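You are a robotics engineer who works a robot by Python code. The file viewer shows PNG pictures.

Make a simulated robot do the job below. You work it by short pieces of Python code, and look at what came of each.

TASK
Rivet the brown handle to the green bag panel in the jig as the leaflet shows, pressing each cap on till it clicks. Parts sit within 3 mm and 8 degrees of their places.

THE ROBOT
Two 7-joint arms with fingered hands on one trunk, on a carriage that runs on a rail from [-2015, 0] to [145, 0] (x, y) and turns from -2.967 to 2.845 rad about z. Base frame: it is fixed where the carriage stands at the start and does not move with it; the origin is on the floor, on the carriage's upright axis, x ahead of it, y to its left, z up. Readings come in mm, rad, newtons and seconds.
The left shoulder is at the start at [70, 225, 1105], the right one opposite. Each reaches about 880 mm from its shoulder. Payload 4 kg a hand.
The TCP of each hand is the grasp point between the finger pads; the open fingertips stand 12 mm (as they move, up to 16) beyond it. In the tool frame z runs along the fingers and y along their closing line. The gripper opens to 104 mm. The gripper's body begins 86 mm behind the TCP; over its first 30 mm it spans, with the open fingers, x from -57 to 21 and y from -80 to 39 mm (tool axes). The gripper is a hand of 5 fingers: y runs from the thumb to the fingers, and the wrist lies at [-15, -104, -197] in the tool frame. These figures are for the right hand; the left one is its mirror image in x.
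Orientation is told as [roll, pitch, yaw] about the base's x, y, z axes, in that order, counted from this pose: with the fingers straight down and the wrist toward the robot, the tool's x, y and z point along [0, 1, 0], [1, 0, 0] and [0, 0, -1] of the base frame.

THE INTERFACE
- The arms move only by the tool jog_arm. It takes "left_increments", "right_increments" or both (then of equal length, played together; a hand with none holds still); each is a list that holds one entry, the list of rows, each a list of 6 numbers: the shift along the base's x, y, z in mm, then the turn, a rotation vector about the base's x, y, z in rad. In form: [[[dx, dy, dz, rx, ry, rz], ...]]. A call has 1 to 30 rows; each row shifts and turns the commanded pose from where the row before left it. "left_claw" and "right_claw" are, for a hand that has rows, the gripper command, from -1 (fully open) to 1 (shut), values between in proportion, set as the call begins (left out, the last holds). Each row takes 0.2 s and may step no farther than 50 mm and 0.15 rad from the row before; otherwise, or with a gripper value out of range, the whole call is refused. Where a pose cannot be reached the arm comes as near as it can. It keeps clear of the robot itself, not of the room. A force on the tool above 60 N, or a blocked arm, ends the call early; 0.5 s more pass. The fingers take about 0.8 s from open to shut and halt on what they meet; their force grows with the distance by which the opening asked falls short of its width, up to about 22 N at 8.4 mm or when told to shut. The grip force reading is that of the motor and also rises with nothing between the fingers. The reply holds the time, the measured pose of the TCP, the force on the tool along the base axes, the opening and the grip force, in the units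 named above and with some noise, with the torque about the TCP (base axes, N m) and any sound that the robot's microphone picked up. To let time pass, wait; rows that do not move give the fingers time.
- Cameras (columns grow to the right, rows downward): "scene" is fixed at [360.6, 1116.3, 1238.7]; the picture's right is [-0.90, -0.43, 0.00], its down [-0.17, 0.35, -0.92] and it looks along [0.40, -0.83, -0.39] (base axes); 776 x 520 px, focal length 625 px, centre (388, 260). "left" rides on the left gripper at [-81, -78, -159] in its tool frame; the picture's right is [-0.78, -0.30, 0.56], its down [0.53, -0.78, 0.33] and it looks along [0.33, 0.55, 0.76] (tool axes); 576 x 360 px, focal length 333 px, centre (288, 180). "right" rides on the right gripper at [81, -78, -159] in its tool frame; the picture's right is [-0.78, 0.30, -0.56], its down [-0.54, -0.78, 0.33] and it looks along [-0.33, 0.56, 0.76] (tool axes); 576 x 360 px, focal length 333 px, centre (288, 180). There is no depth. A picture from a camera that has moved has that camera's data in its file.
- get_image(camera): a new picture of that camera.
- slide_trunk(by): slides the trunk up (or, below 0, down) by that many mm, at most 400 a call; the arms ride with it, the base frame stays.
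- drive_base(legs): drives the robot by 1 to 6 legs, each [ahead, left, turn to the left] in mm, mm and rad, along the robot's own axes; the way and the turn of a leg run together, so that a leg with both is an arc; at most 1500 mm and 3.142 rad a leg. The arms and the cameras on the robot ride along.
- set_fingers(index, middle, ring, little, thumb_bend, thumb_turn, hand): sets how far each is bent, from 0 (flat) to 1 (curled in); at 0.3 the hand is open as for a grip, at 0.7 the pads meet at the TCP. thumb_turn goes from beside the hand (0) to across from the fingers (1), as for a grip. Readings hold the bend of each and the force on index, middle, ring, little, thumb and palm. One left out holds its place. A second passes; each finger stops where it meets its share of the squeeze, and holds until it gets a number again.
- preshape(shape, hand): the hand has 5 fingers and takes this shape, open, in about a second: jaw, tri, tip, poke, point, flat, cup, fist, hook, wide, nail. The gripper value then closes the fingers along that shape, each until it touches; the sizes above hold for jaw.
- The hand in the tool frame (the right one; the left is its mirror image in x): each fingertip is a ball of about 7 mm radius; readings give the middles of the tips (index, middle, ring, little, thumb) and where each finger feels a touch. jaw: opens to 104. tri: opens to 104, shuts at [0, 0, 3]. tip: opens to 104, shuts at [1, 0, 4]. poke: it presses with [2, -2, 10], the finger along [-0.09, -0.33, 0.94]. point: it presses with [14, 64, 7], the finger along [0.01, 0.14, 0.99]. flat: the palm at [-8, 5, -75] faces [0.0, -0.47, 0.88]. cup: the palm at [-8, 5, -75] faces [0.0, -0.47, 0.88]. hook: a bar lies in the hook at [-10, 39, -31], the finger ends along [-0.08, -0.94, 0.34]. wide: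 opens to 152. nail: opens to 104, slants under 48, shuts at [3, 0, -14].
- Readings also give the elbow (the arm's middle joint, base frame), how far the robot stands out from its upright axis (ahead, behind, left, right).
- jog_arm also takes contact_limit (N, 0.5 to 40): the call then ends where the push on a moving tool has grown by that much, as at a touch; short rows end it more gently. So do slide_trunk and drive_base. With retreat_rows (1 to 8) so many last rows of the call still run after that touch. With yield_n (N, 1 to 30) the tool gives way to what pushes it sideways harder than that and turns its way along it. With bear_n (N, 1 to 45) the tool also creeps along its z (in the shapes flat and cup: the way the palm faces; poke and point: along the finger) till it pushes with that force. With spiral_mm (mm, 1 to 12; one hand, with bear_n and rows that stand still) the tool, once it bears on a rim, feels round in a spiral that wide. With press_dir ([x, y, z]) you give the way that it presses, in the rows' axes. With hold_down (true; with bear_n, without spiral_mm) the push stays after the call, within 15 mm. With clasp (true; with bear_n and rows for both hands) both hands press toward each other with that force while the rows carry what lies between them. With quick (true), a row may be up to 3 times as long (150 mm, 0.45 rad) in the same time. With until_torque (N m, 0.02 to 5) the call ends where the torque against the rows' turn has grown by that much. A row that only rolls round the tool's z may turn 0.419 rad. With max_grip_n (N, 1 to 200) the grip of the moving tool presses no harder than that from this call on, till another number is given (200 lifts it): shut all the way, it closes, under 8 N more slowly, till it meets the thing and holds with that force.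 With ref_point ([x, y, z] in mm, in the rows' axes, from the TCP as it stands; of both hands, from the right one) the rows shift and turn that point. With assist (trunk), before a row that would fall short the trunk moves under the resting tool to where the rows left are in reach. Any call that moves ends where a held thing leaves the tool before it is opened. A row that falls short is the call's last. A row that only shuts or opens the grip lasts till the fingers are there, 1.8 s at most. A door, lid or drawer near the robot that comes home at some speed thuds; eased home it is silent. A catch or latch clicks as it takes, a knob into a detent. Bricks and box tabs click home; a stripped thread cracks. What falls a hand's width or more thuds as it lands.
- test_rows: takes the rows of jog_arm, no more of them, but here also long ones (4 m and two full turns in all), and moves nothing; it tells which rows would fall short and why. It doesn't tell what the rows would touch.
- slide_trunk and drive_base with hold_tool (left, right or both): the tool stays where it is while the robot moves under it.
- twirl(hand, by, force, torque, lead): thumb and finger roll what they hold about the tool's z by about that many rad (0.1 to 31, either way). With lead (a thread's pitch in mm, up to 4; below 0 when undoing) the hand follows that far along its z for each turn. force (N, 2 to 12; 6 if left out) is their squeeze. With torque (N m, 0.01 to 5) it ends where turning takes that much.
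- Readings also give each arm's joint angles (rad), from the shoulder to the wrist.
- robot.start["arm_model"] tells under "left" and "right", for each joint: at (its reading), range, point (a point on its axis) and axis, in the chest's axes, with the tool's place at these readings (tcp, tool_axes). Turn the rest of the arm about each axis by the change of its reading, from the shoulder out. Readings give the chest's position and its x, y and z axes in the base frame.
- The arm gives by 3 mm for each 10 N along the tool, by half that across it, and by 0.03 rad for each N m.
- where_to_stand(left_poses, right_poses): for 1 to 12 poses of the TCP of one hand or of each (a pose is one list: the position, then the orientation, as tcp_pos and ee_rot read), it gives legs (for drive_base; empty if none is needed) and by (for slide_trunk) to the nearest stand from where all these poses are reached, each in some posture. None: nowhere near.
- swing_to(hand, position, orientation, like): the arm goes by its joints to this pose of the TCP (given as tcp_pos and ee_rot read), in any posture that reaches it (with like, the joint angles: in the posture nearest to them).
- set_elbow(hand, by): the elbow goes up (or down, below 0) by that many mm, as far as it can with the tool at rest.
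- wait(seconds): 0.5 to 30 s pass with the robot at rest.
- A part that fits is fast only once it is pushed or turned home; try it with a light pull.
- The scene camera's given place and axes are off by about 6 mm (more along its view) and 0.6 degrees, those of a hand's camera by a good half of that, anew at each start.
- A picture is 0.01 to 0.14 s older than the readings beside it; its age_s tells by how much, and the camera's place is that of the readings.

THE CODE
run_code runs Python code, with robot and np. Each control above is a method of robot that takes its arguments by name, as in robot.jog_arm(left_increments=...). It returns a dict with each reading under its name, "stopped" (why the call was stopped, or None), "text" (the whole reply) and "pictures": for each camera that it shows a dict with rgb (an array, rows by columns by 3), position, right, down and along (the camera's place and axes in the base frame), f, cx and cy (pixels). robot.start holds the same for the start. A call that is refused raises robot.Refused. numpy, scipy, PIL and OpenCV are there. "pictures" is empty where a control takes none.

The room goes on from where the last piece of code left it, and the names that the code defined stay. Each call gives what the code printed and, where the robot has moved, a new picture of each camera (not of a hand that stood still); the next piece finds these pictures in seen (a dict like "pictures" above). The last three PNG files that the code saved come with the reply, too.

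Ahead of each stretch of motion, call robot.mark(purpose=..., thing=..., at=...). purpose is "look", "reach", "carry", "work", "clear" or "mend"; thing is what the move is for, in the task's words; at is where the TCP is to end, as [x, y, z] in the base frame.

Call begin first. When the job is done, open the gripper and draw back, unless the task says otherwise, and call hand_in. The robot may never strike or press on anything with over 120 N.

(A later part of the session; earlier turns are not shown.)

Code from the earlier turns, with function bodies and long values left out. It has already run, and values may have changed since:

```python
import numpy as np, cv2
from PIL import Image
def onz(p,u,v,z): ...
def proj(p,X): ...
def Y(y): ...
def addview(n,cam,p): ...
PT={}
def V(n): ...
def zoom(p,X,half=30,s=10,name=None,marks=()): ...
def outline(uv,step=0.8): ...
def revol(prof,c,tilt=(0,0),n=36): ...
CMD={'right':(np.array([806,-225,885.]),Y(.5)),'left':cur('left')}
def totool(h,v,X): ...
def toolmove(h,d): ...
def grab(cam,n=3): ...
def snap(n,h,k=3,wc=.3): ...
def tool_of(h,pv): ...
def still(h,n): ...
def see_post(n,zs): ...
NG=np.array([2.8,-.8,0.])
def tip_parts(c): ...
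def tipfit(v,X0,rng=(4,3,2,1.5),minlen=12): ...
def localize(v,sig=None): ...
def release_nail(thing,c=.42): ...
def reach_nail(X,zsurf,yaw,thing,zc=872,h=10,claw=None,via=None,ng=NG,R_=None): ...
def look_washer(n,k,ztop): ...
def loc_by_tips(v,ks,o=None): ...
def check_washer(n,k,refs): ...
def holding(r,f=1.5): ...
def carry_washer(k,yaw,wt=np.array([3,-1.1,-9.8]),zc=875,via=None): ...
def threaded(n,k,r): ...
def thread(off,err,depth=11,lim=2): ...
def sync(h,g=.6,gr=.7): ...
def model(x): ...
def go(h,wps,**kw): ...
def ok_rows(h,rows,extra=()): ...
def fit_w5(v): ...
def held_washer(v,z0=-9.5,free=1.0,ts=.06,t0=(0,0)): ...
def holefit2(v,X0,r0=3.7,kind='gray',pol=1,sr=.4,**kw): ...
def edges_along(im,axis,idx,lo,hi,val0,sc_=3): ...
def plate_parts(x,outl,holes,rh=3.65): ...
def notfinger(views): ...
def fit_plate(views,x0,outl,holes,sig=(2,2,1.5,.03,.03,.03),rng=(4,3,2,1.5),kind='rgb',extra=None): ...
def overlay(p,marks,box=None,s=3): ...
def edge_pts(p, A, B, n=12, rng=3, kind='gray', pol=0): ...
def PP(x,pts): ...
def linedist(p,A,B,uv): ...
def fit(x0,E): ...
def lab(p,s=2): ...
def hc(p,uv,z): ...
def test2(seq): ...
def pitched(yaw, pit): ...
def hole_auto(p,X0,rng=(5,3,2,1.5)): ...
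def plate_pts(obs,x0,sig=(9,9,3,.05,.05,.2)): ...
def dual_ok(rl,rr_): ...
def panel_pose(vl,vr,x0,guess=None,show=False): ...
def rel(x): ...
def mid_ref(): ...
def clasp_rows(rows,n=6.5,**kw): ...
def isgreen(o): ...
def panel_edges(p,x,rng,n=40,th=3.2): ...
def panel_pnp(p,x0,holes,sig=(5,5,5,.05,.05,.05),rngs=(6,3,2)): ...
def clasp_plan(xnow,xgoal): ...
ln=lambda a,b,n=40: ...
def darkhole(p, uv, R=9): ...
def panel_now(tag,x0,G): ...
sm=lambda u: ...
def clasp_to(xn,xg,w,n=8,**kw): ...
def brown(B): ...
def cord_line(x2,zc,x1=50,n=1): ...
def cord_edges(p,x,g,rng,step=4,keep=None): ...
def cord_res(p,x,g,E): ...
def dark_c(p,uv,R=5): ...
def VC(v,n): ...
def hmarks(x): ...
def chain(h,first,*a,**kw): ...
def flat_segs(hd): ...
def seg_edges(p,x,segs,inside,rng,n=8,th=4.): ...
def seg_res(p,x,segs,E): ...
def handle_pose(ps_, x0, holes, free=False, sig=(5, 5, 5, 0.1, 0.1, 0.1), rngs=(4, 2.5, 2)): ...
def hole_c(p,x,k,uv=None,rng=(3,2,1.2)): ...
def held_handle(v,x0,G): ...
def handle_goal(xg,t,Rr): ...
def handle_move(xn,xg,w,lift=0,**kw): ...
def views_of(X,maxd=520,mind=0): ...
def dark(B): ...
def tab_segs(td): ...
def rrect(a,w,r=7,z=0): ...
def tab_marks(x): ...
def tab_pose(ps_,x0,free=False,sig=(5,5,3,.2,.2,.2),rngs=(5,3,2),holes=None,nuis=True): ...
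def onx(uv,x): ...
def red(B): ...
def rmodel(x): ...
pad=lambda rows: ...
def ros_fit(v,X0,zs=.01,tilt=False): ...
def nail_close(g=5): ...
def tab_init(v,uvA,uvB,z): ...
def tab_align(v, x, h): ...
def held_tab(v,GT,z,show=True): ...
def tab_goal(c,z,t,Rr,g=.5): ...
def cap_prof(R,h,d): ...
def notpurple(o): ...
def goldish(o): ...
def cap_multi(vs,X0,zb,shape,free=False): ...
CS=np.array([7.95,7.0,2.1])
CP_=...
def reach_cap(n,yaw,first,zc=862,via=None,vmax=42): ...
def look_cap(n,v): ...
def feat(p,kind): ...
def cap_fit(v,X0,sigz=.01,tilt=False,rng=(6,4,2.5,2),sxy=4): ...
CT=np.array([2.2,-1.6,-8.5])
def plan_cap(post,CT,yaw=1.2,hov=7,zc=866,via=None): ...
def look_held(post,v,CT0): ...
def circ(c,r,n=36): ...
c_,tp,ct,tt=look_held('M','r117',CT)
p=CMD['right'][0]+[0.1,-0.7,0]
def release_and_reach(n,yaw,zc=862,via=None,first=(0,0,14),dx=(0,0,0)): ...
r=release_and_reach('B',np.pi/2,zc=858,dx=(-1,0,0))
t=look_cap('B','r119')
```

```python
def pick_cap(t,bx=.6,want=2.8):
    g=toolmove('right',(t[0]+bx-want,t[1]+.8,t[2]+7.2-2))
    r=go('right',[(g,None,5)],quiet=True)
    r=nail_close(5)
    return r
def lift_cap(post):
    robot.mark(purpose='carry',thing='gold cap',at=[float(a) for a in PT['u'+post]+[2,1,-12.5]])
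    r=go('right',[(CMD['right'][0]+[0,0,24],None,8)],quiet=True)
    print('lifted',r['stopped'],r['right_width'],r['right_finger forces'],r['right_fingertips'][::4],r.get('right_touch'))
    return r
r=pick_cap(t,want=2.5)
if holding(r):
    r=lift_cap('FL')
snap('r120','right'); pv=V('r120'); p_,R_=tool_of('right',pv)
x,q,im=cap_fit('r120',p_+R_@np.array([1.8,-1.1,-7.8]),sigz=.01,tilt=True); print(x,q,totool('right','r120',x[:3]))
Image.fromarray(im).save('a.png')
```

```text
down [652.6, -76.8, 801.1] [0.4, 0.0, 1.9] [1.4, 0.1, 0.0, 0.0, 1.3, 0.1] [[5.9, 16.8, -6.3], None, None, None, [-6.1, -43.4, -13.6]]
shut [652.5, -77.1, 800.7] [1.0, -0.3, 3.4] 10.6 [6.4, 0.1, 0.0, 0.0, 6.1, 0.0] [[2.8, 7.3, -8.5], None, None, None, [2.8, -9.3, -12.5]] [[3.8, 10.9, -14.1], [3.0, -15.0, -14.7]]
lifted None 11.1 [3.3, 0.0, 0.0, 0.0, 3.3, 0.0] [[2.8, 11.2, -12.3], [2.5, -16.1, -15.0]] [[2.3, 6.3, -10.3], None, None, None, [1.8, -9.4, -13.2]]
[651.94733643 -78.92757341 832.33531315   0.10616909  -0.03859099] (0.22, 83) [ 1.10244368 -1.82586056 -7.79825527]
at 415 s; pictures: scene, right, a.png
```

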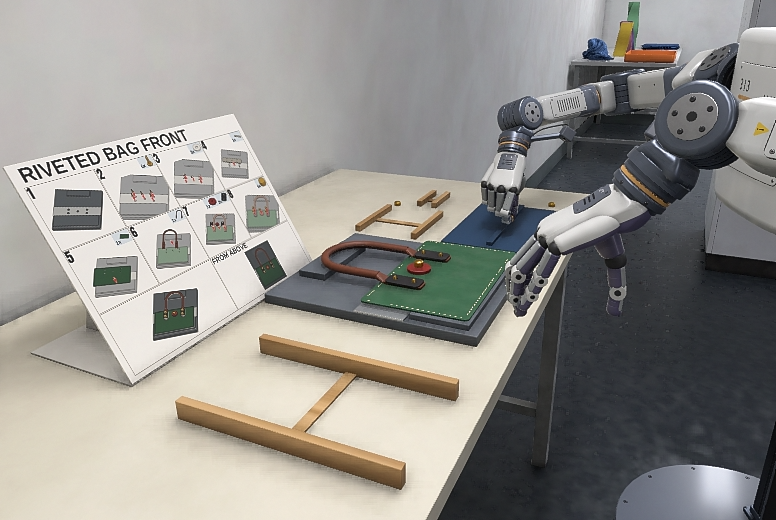

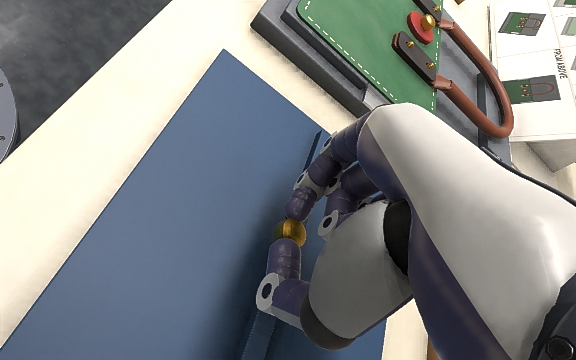

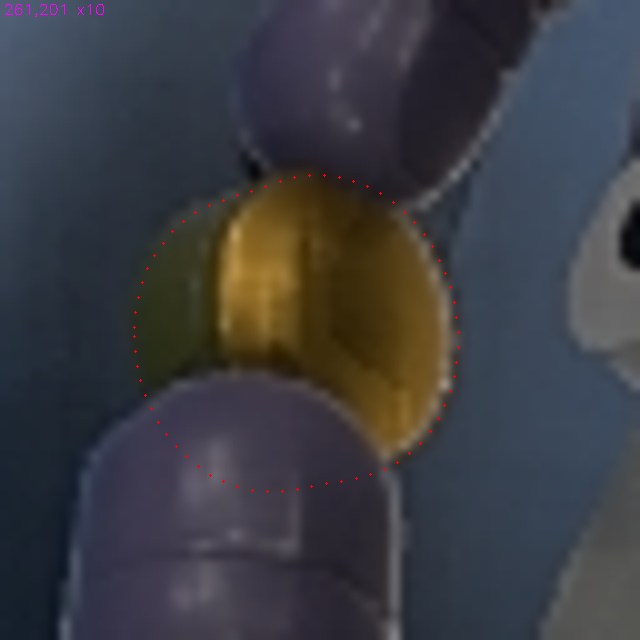

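```python
CT=np.array([1.4,-1.8,-7.8])
rr_,goal=plan_cap('FL',CT,hov=14,zc=864)
r=go('right',rr_)
c_,tp,ct,tt=look_held('FL','r121',CT)
addview('s121','scene',grab('scene',3))
Image.fromarray(zoom(V('s121'),tp+[0,0,8],24,14,marks=[circ(c_,7.95),circ(c_+[0,0,7],7.95),outline(proj(V('s121'),tip_parts(PT['uFL'])[0]),1.5)[0]])).save('b.png')
for k in ['NL','FL']:
    a=tipfit('r121',PT['u'+k]); print(k,(a[0]-PT['u'+k]).round(1),a[1])
```

```text
[742.15769462 291.08150276 848.49332564] 14 True
t 418.5 right pos [742.6, 292.6, 846.5] rot [0.006, -0.005, 1.198] F [0.5, -0.1, -0.1] T [-0.05, 0.02, 0.02] w 10.1 ff [4.2, 0.1, 0.0, 0.1, 4.4, 0.1]
   > right_touch: [[1.8, 7.1, -10.5], -, -, -, [2.2, -9.2, -11.7]]
   > right joints allow a turn about the tool's z of: [1.92, -1.047]
   meas-cmd [ 0.4  1.5 -2. ] [ 0.007  0.004 -0.002]
cap [738.9 291.4 855.4] (0.29, 69) [ 2.4 -2.4 -7.8] tip [738.9 290.3 842.3] (0.07, 12) [ 1.9 -3.5  5.3] tip-cap [ -0.   -1.1 -13.1]
NL [0.7 0.1 0. ] (0.18, 21)
FL [-1.3  0.4  0. ] (0.07, 12)
at 418 s; pictures: scene, right, a.png, b.png
```

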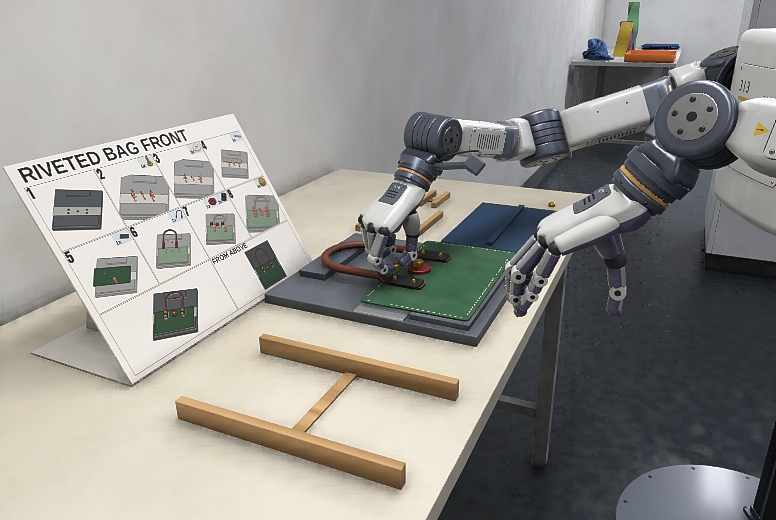

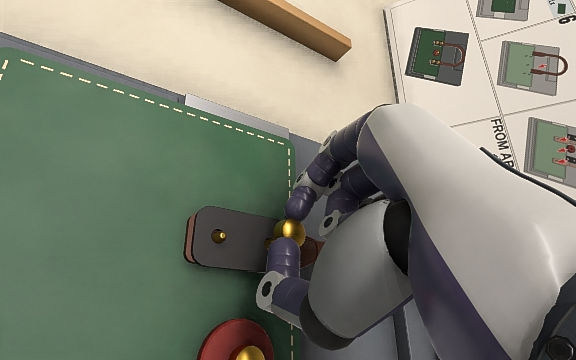

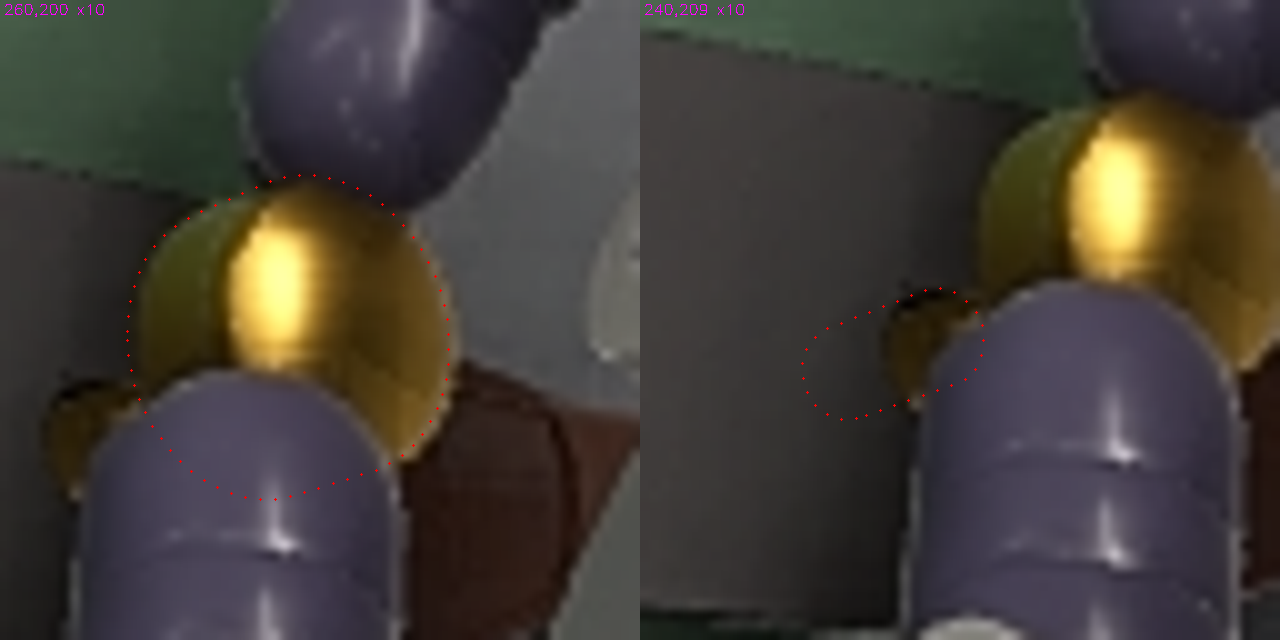

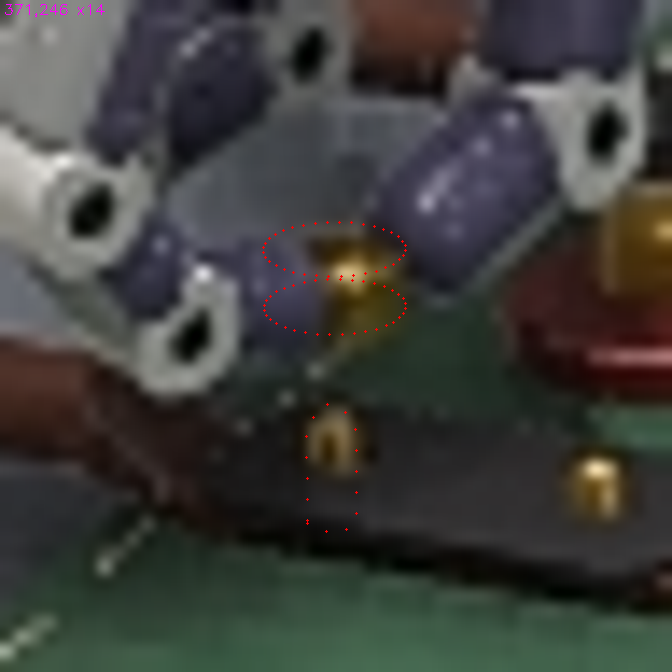

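```python
def lower_cap(post,d,v,z0=None):
    p=CMD['right'][0]+[d[0],d[1],0]; 
    r=go('right',[(np.r_[p[:2],839.],None,5),(np.r_[p[:2],827.5],None,2)],contact_limit=3,quiet=True)
    print(r['stopped'],r['right_tcp_pos'],r['right_force'],r['right_finger forces'],r['right_fingertips'][::4],r.get('right_touch'),[l for l in r['text'].split('\n') if 'sound' in l or 'click' in l])
    snap('r'+v,'right'); addview('s'+v,'scene',grab('scene',3))
    Image.fromarray(np.hstack([zoom(V('r'+v),PT['u'+post],42,8),zoom(V('s'+v),PT['u'+post],24,14)])).save('a.png')
    return r
r=lower_cap('FL',(.5,-.2),'122')
```

```text
stopped in row 8 (right hand): the force on the tool changed by as much as was asked; the commanded pose now lies on the row's line, as far along as the tool got [740.9, 291.1, 829.0] [0.3, 0.2, -0.2] [4.4, 0.0, 0.0, 0.0, 3.8, 0.0] [[4.0, 11.2, -13.5], [3.2, -15.3, -14.1]] [[0.4, 5.7, -9.9], None, None, None, [2.5, -8.7, -12.8]] []
at 421 s; pictures: scene, right, a.png
```

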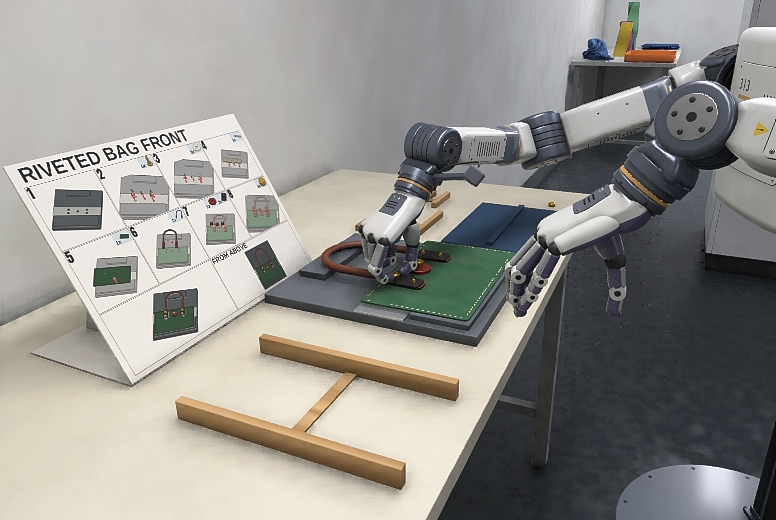

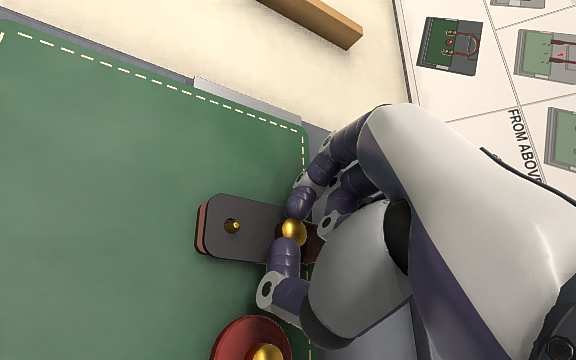

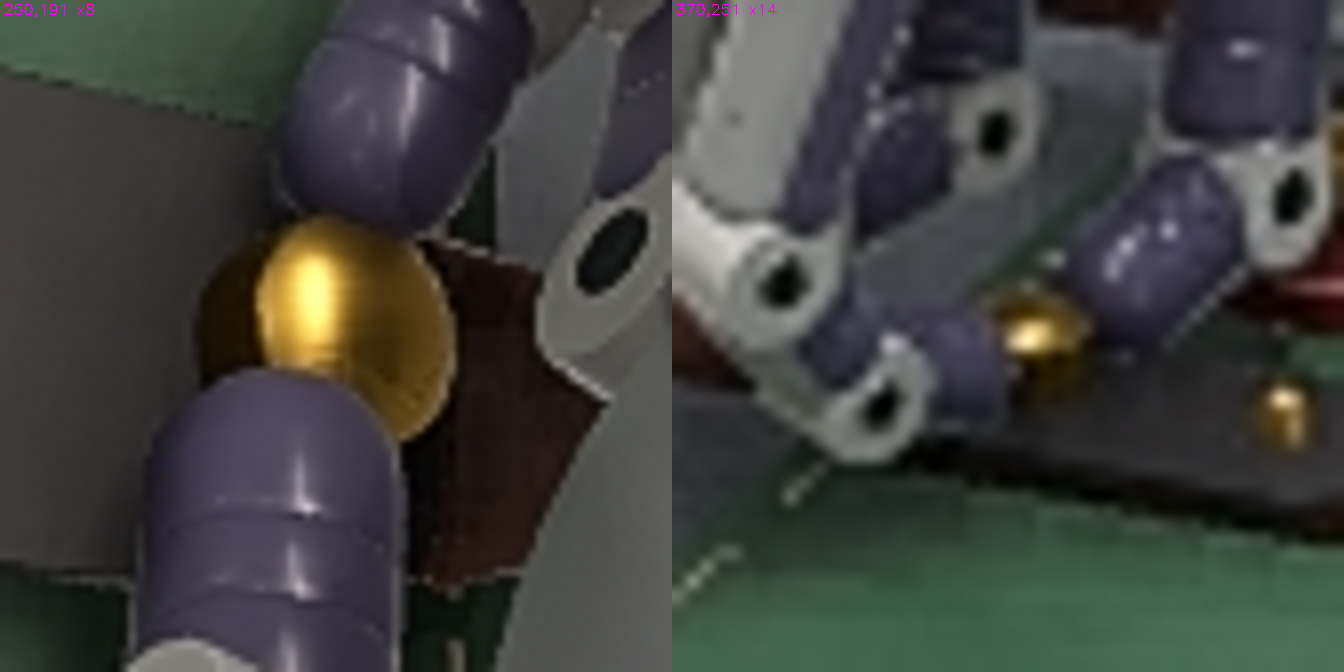

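```python
ps=V('s122')
def foot(X,yaw,z):
    Rt=Y(yaw); P=np.array([[-8,-56],[14,-56],[14,50],[-8,50]],float); P=np.vstack([np.linspace(P[i],P[(i+1)%4],25) for i in range(4)])
    W=X+(np.c_[P-NG[:2],np.zeros(len(P))])@Rt.T; W[:,2]=z; return W
ps=V('s119')
ims=[zoom(ps,CP_['E'],48,8,marks=[foot(CP_['E'],y,815)]) for y in (.7,.95)]
Image.fromarray(np.hstack(ims)).save('a.png')
print({k:v.round(0) for k,v in PT.items() if k.startswith('rl')})
```

```text
{'rl1': array([ 824., -135.,  815.]), 'rl2': array([ 950., -135.,  814.]), 'rl3': array([ 898., -186.,  814.]), 'rl4': array([ 863., -185.,  813.])}
at 421 s; pictures: a.png
```

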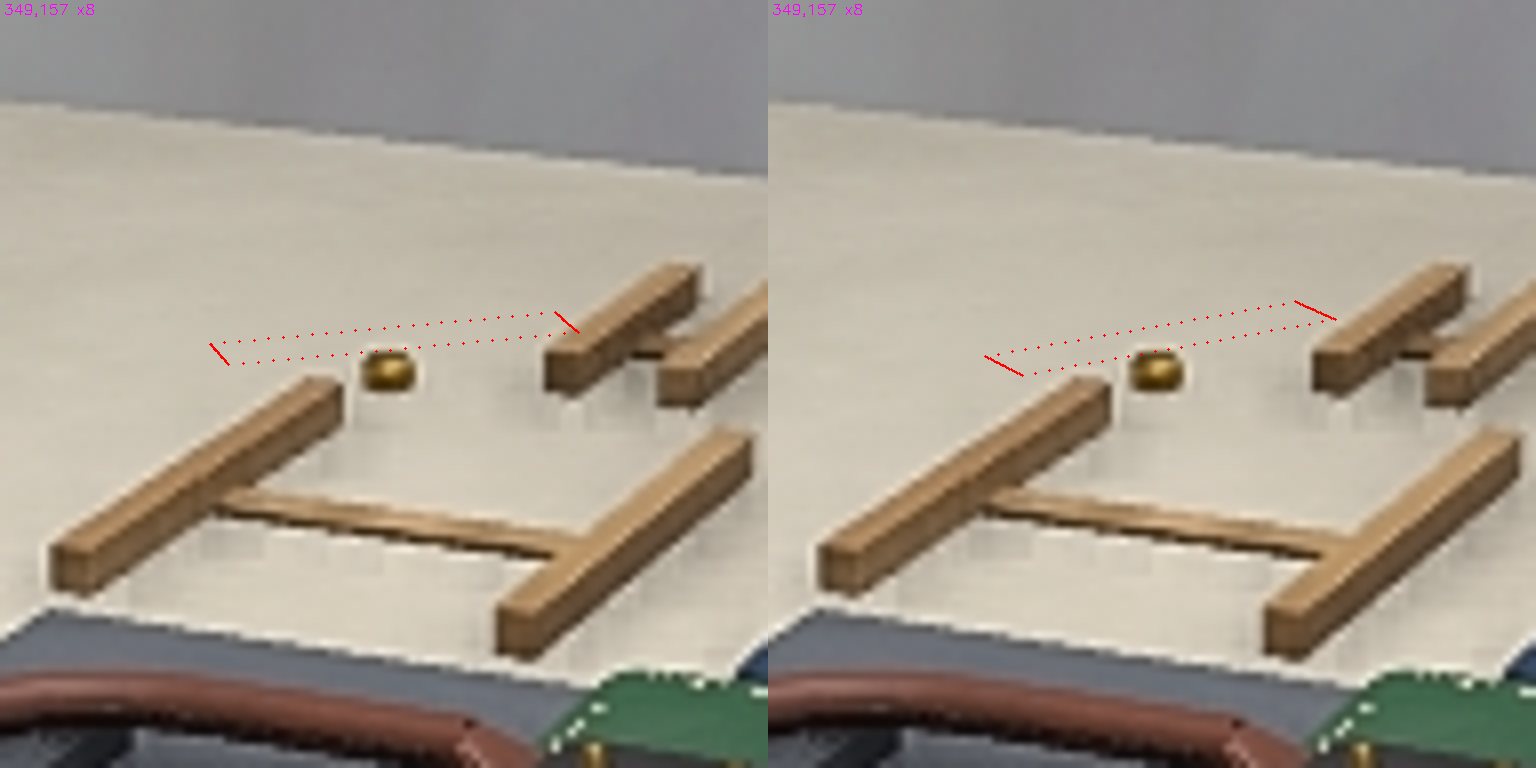

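```python
r=release_and_reach('E',.97,zc=862)
t=look_cap('E','r123')
addview('s123','scene',grab('scene',3))
Image.fromarray(zoom(V('s123'),PT['uM'],40,10)).save('b.png')
pv=V('r123')
Image.fromarray(pv['rgb']).resize((1152,720),Image.BICUBIC).save('c.png')
```

```text
open 28.7 [0.1, 0.1, 0.0, 0.0, 0.0, 0.1] None
t 426.2 right pos [947.9, -175.3, 807.8] rot [-0.005, 0.007, 0.97] F [-0.8, 0.3, 0.7] T [-0.01, -0.02, 0.01] w 28.7 ff [0.0, 0.0, 0.0, 0.1, 0.0, 0.0]
   > right joints allow a turn about the tool's z of: [2.443, -0.349]
   meas-cmd [1.5 1.3 1.5] [-0.009 -0.     0.   ]
E [ 942.4 -175.1  800.5] (0.2, 109) tool [ 4.4 -2.6  6.9]
at 426 s; pictures: scene, right, a.png, b.png, c.png
```

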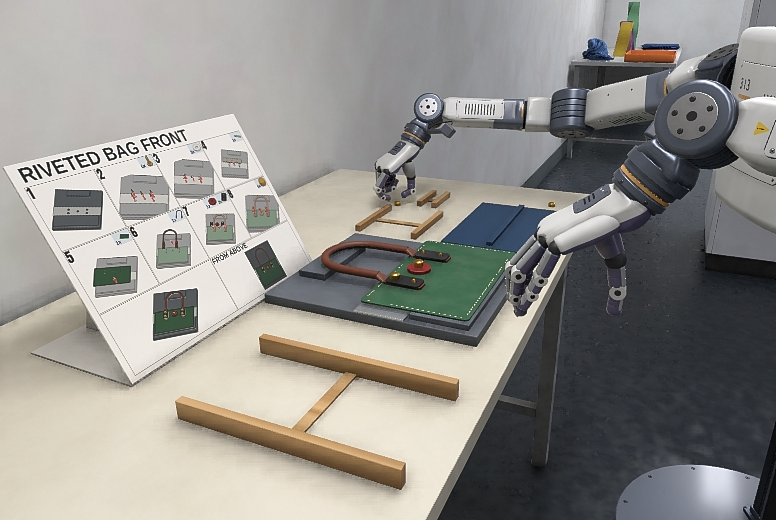

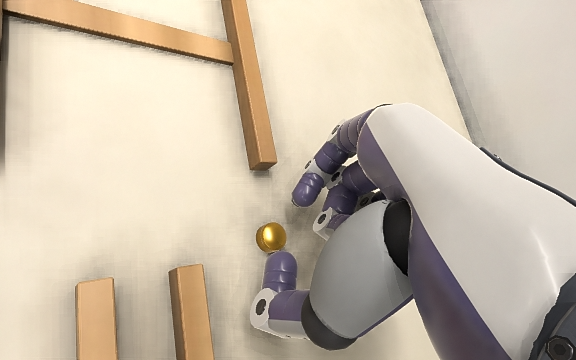

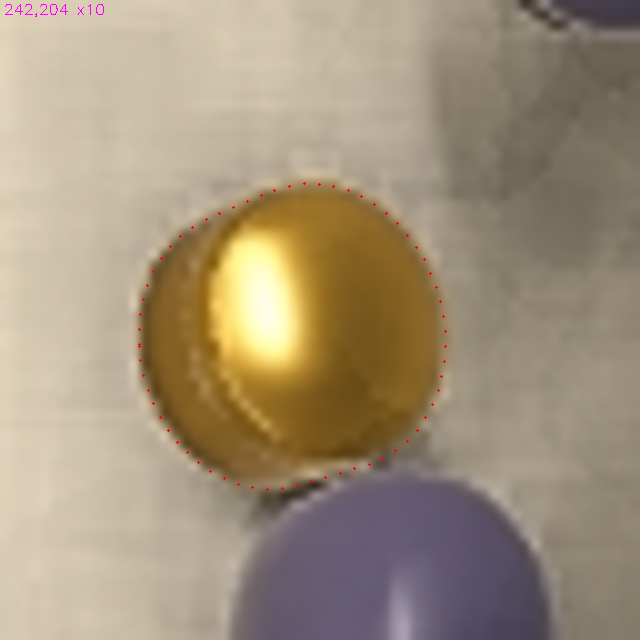

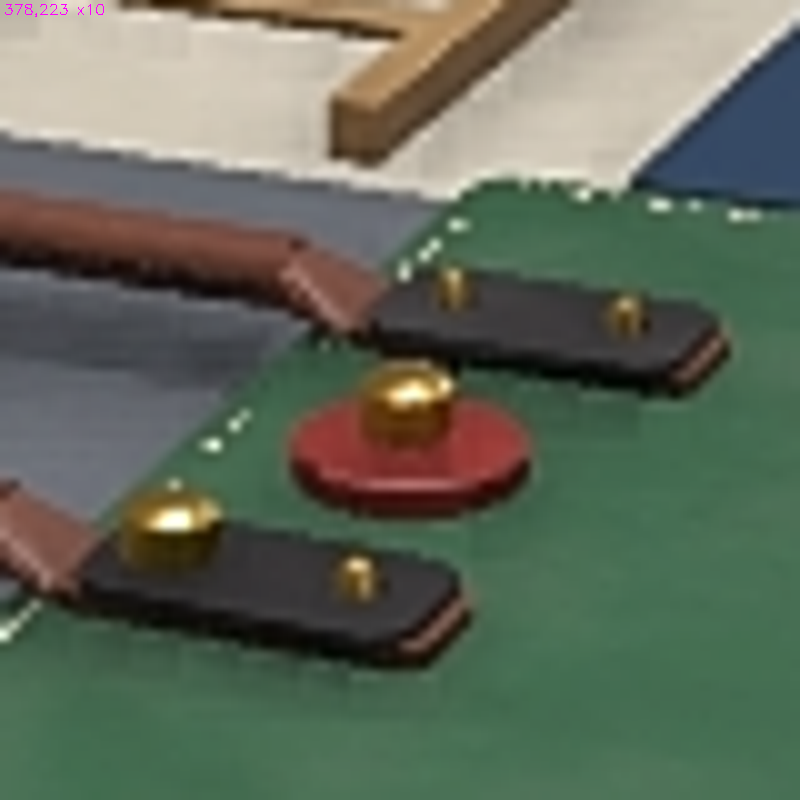

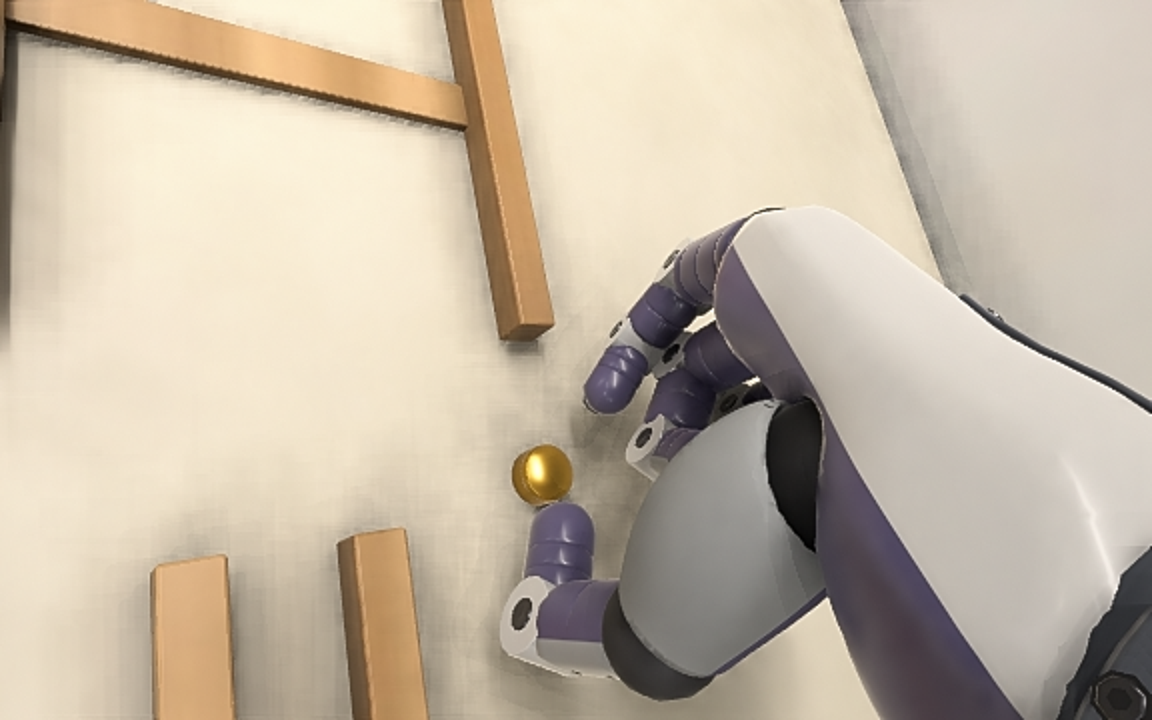

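```python
for uv in [(258,163.5),(277,162),(203,264),(210,330),(213.5,360)]:
    X=onz(pv,*uv,814.5); tt_=totool('right','r123',X); print(X.round(1),(tt_-t+NG).round(1))
```

```text
[ 935.4 -134.8  814.5] [ 31.3  28.4 -14.3]
[ 948.5 -133.4  814.5] [ 21.3  37.  -14.3]
[ 897.  -184.6  814.5] [ 34.8 -34.3 -14. ]
[ 896.6 -212.4  814.5] [ 19.4 -57.5 -13.8]
[ 896.6 -224.1  814.5] [ 12.8 -67.2 -13.7]
at 426 s; pictures: none, as the robot has not moved
```

```python
r=pick_cap(t,bx=0,want=2.8)
if holding(r):
    r=lift_cap('FR')
def held_fit(v):
    snap(v,'right'); pv=V(v); p_,R_=tool_of('right',pv)
    x,q,im=cap_fit(v,p_+R_@np.array([1.8,-1.1,-7.8]),sigz=.01,tilt=True); ct=totool('right',v,x[:3]); print(x.round(2),q,ct.round(1))
    Image.fromarray(im).save('a.png'); return ct
ct=held_fit('r124')
```

```text
down [944.5, -176.9, 792.7] [1.2, 0.4, 2.4] [2.8, 0.1, 0.1, 0.1, 0.0, 0.0] [[6.0, 16.9, -6.7], None, None, None, None]
shut [944.8, -177.2, 793.1] [0.1, -0.2, 3.1] 10.7 [7.3, 0.0, 0.0, 0.0, 6.5, 0.0] [[2.2, 7.7, -10.0], None, None, None, [2.1, -9.0, -12.3]] [[4.3, 11.1, -14.1], [3.0, -14.9, -14.9]]
lifted None 10.8 [5.2, 0.0, 0.0, 0.1, 5.3, 0.0] [[3.2, 12.3, -13.7], [3.1, -14.4, -14.5]] [[2.2, 7.8, -10.6], None, None, None, [0.5, -9.6, -10.9]]
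[ 942.63 -177.83  823.12   -0.03    0.13] (0.1, 73) [ 2.  -1.7 -7.8]
at 431 s; pictures: scene, right, a.png
```

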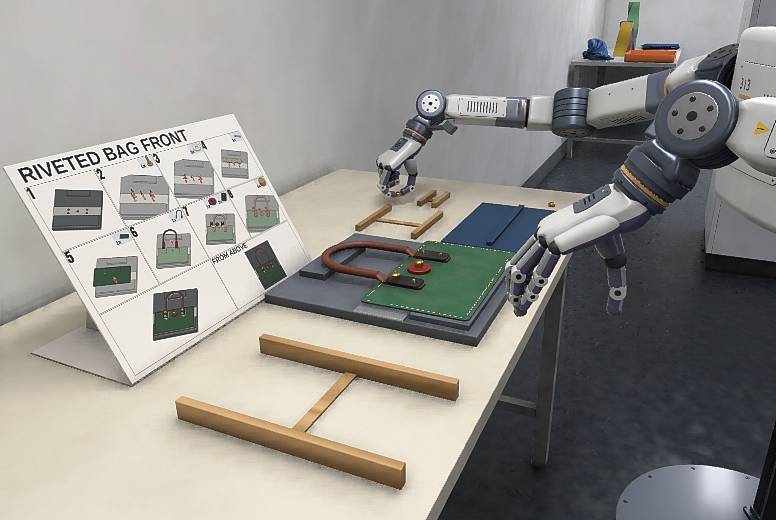

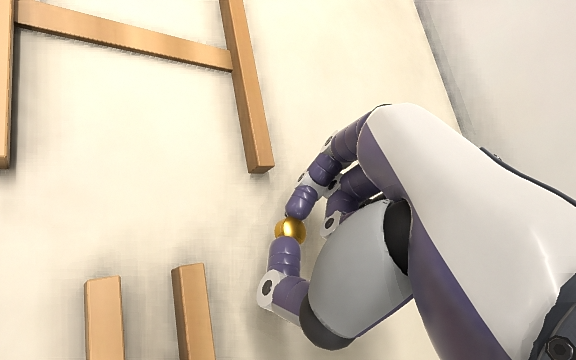

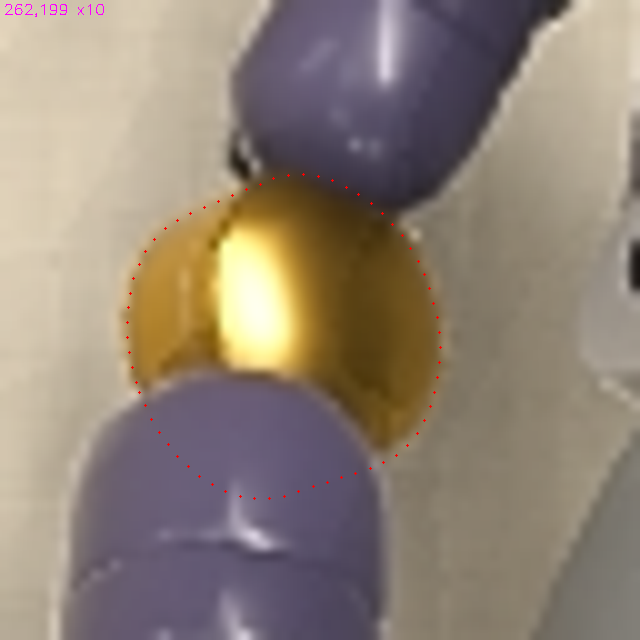

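```python
CT=np.array([1.8,-1.5,-7.7])
def carry_cap(post,CT,v,yaw=1.2,zc=864,via=None):
    rr_,goal=plan_cap(post,CT,yaw=yaw,hov=14,zc=zc,via=via)
    r=go('right',rr_)
    snap('r'+v,'right'); pv=V('r'+v); p_,R_=tool_of('right',pv); c_=p_+R_@CT
    addview('s'+v,'scene',grab('scene',3)); ps=V('s'+v); tp=PT['u'+post]
    mk=lambda p:[outline(proj(p,revol(cap_prof(*CS),c_)),1.5)[0],outline(proj(p,tip_parts(tp)[0]),1.5)[0]]
    Image.fromarray(np.hstack([zoom(pv,tp+[0,0,8],28,12,marks=mk(pv)),zoom(ps,tp+[0,0,8],24,14,marks=mk(ps))])).save('a.png')
    print('cam tcp',p_.round(1),'cap',c_.round(1),'post-cap',(tp-c_).round(1),'cmd',CMD['right'][0].round(1))
    return r
r=carry_cap('FR',CT,'125')
for k in ['NR','NL']:
    a=tipfit('r125',PT['u'+k]); print(k,(a[0]-PT['u'+k]).round(1),a[1])
```

```text
[742.5247042  170.65250334 848.40024172] 14 True
t 434.4 right pos [743.0, 172.8, 849.8] rot [0.006, -0.004, 1.202] F [-0.3, 0.1, -0.5] T [-0.02, -0.01, 0.0] w 11.0 ff [5.4, 0.0, 0.0, 0.1, 5.4, 0.0]
   > right_touch: [[0.6, 6.3, -9.7], -, -, -, [0.3, -9.7, -12.0]]
   > right joints allow a turn about the tool's z of: [3.142, -1.745]
   meas-cmd [0.5 2.1 1.4] [0.006 0.004 0.002]
cam tcp [743.1 172.7 849.4] cap [740.9 171.9 857.1] post-cap [ -0.6  -2.  -15. ] cmd [742.5 170.7 848.4]
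NR [0.6 0.  0. ] (0.16, 38)
NL [0.3 0.5 0. ] (0.4, 22)
at 434 s; pictures: scene, right, a.png
```

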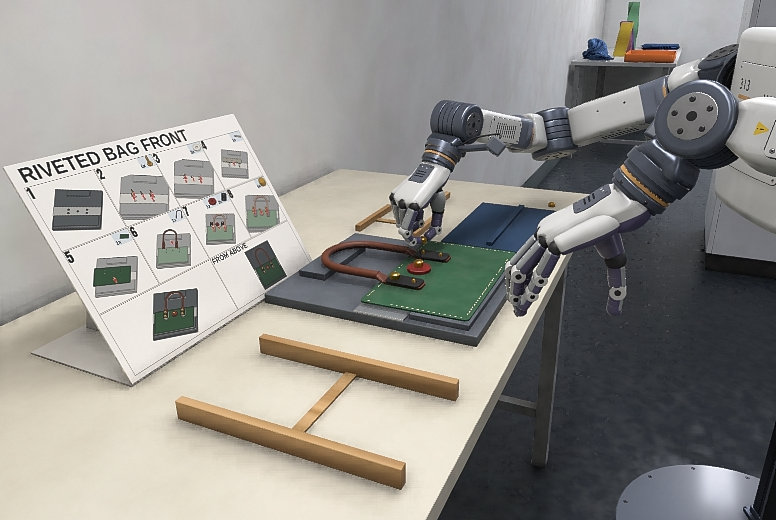

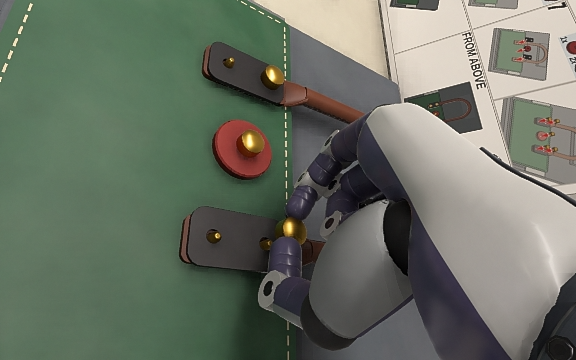

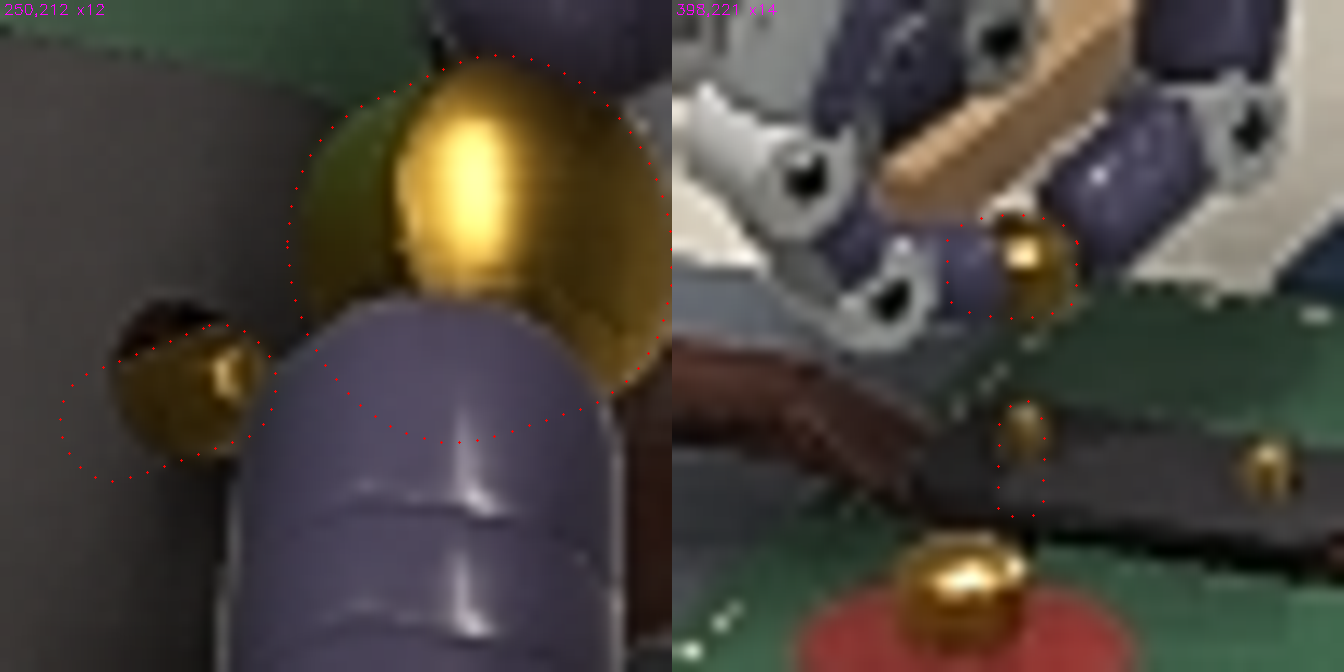

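```python
r=lower_cap('FR',(-.1,-.5),'126')
```

```text
stopped in row 8 (right hand): the force on the tool changed by as much as was asked; the commanded pose now lies on the row's line, as far along as the tool got [743.8, 171.5, 830.2] [0.4, 0.0, 0.5] [5.8, 0.1, 0.1, 0.0, 6.1, 0.0] [[3.8, 11.6, -14.6], [2.2, -15.0, -15.2]] [[0.8, 8.0, -9.8], None, None, None, [0.2, -9.2, -11.6]] []
at 437 s; pictures: scene, right, a.png
```

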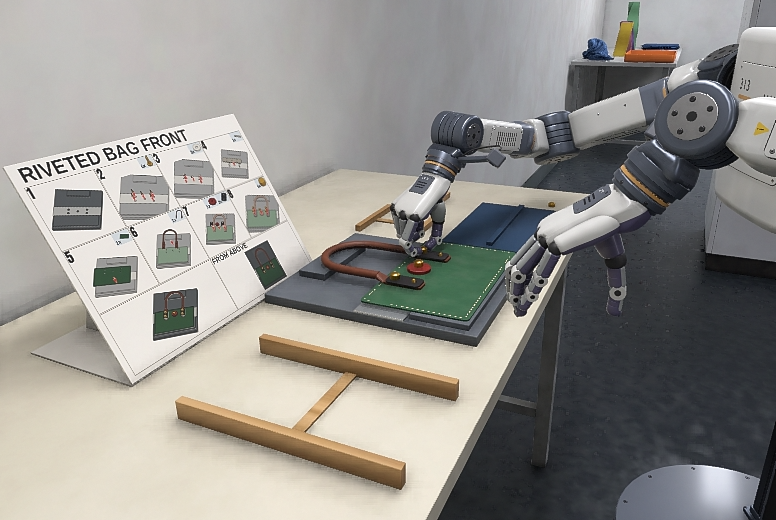

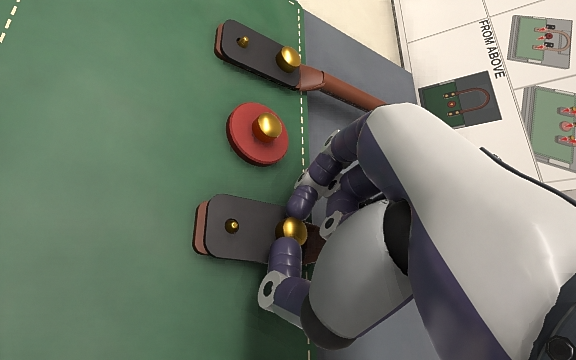

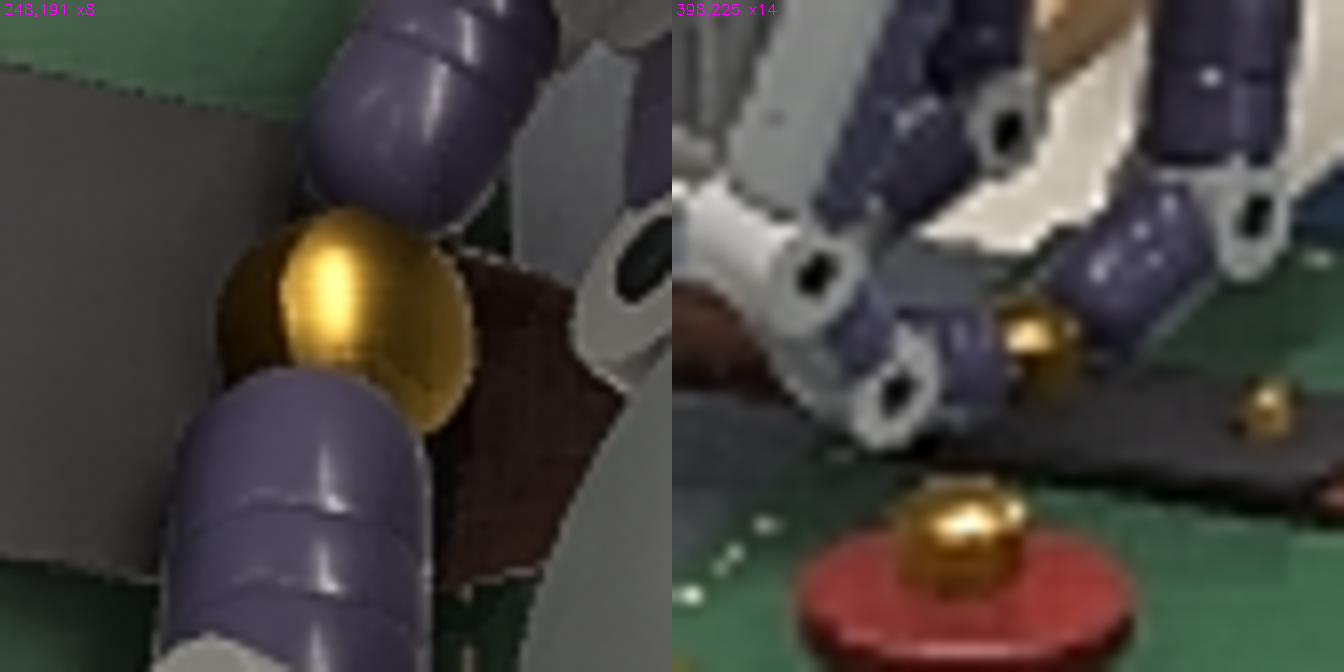

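```python
r=release_and_reach('C',1.2,zc=860)
t=look_cap('C','r127')
addview('s127','scene',grab('scene',3))
Image.fromarray(zoom(V('s127'),PT['uM'],40,10)).save('b.png')
pv=V('r127'); print(proj(pv,CP_['D']))
Image.fromarray(pv['rgb']).resize((1152,720),Image.BICUBIC).save('c.png')
```

```text
open 28.5 [0.1, 0.0, 0.1, 0.1, 0.1, 0.1] None
t 442.4 right pos [609.7, -304.4, 806.8] rot [0.005, -0.006, 1.199] F [-1.0, -0.8, -0.3] T [0.0, -0.01, 0.02] w 28.5 ff [0.0, 0.0, 0.0, 0.0, 0.0, 0.0]
   > right joints allow a turn about the tool's z of: [1.396, -2.793]
   meas-cmd [-2.7 -1.1  0.5] [ 0.007  0.002 -0.001]
C [ 610.6 -302.2  800.5] (0.39, 112) tool [0.3 1.8 6.4]
[175.62638029  71.75329147]
at 442 s; pictures: scene, right, a.png, b.png, c.png
```

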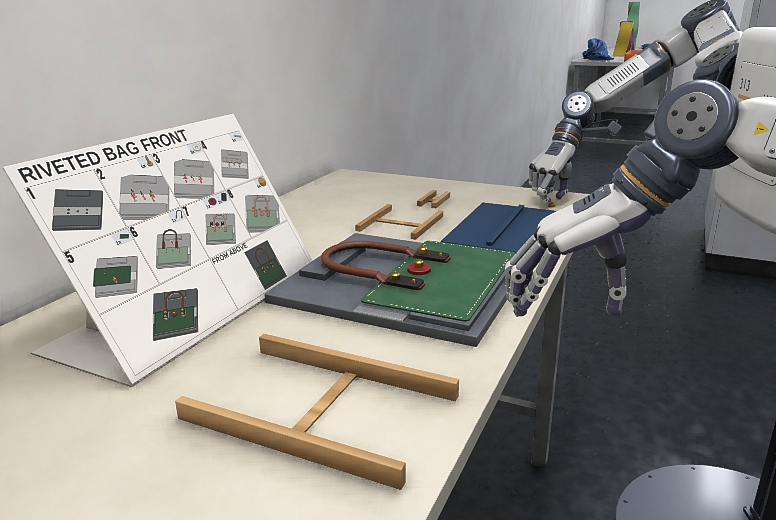

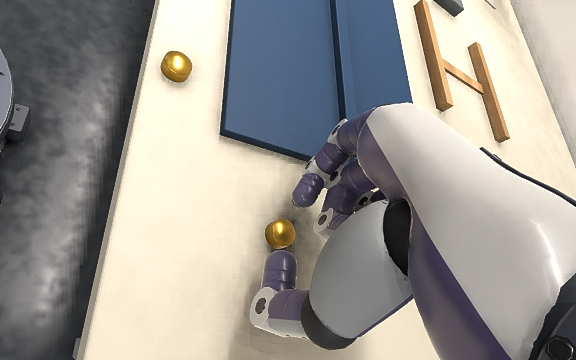

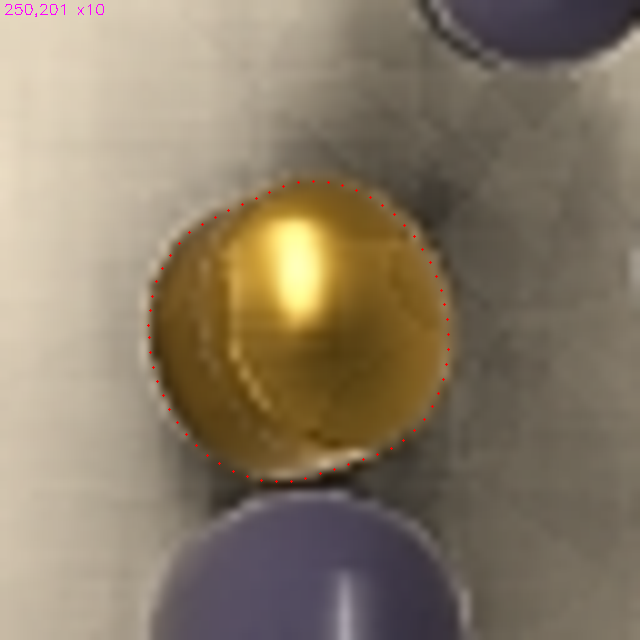

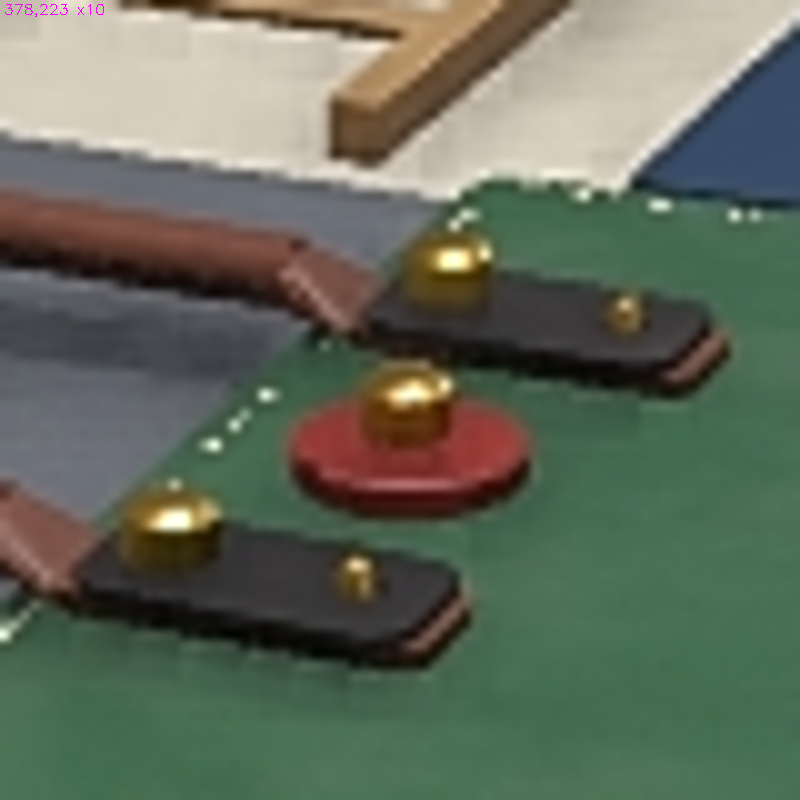

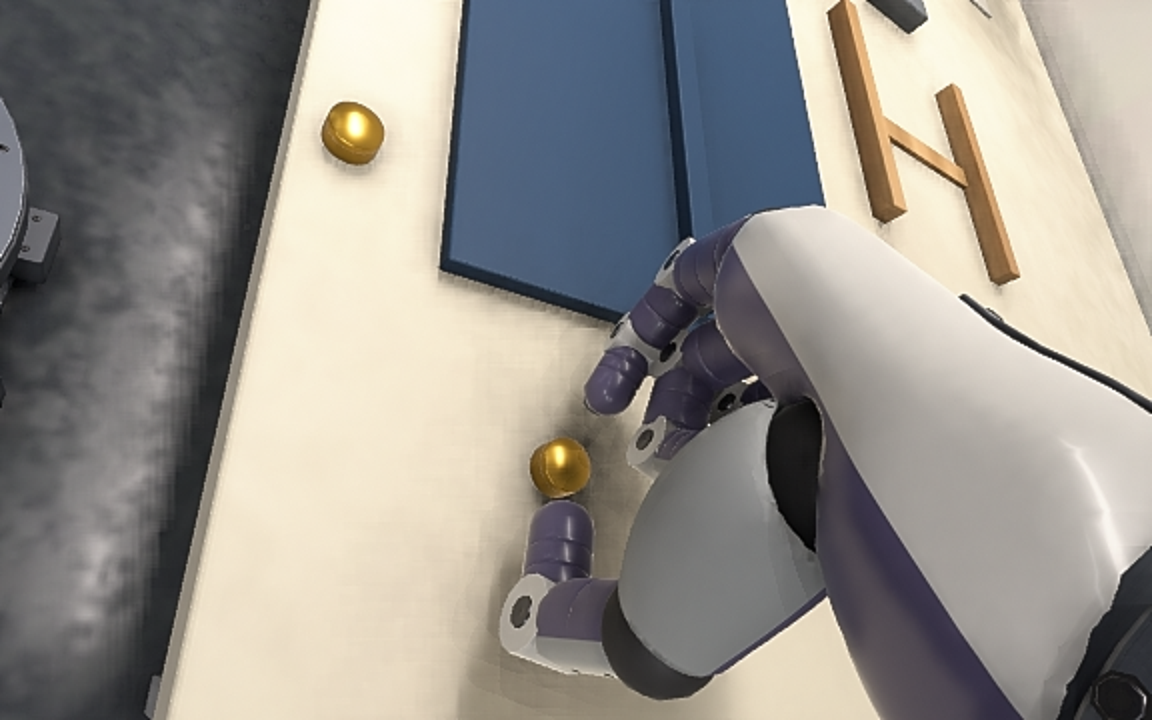

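```python
x,q,im=cap_fit('r127',CP_['D'],rng=(8,6,4,2.5,2)); print('D',x.round(1),q); Image.fromarray(im).save('b.png'); DX=x[:3].copy()
r=pick_cap(t,bx=0,want=2.8)
if holding(r):
    r=lift_cap('NL')
ct=held_fit('r128')
```

```text
D [ 540.5 -214.8  800.5   -0.     0. ] (0.2, 124)
down [614.5, -301.7, 792.2] [0.4, -0.1, 3.3] [2.4, 0.0, 0.0, 0.0, 0.7, 0.0] [[5.6, 17.5, -7.0], None, None, None, [0.9, -23.4, -6.9]]
shut [614.3, -301.4, 792.3] [0.8, -0.2, 2.9] 12.1 [6.1, 0.0, 0.0, 0.1, 4.5, 0.0] [[4.3, 9.2, -10.3], None, None, None, [2.9, -9.1, -14.8]] [[2.9, 11.8, -14.0], [3.5, -13.9, -14.9]]
lifted None 10.9 [4.1, 0.0, 0.1, 0.0, 4.0, 0.0] [[2.9, 11.8, -14.0], [3.5, -13.9, -14.9]] [[2.7, 6.5, -12.0], None, None, None, [3.6, -7.7, -14.2]]
[ 610.56 -301.35  824.03    0.26   -0.41] (0.15, 72) [ 3.1 -0.1 -7.8]
at 447 s; pictures: scene, right, b.png, a.png
```

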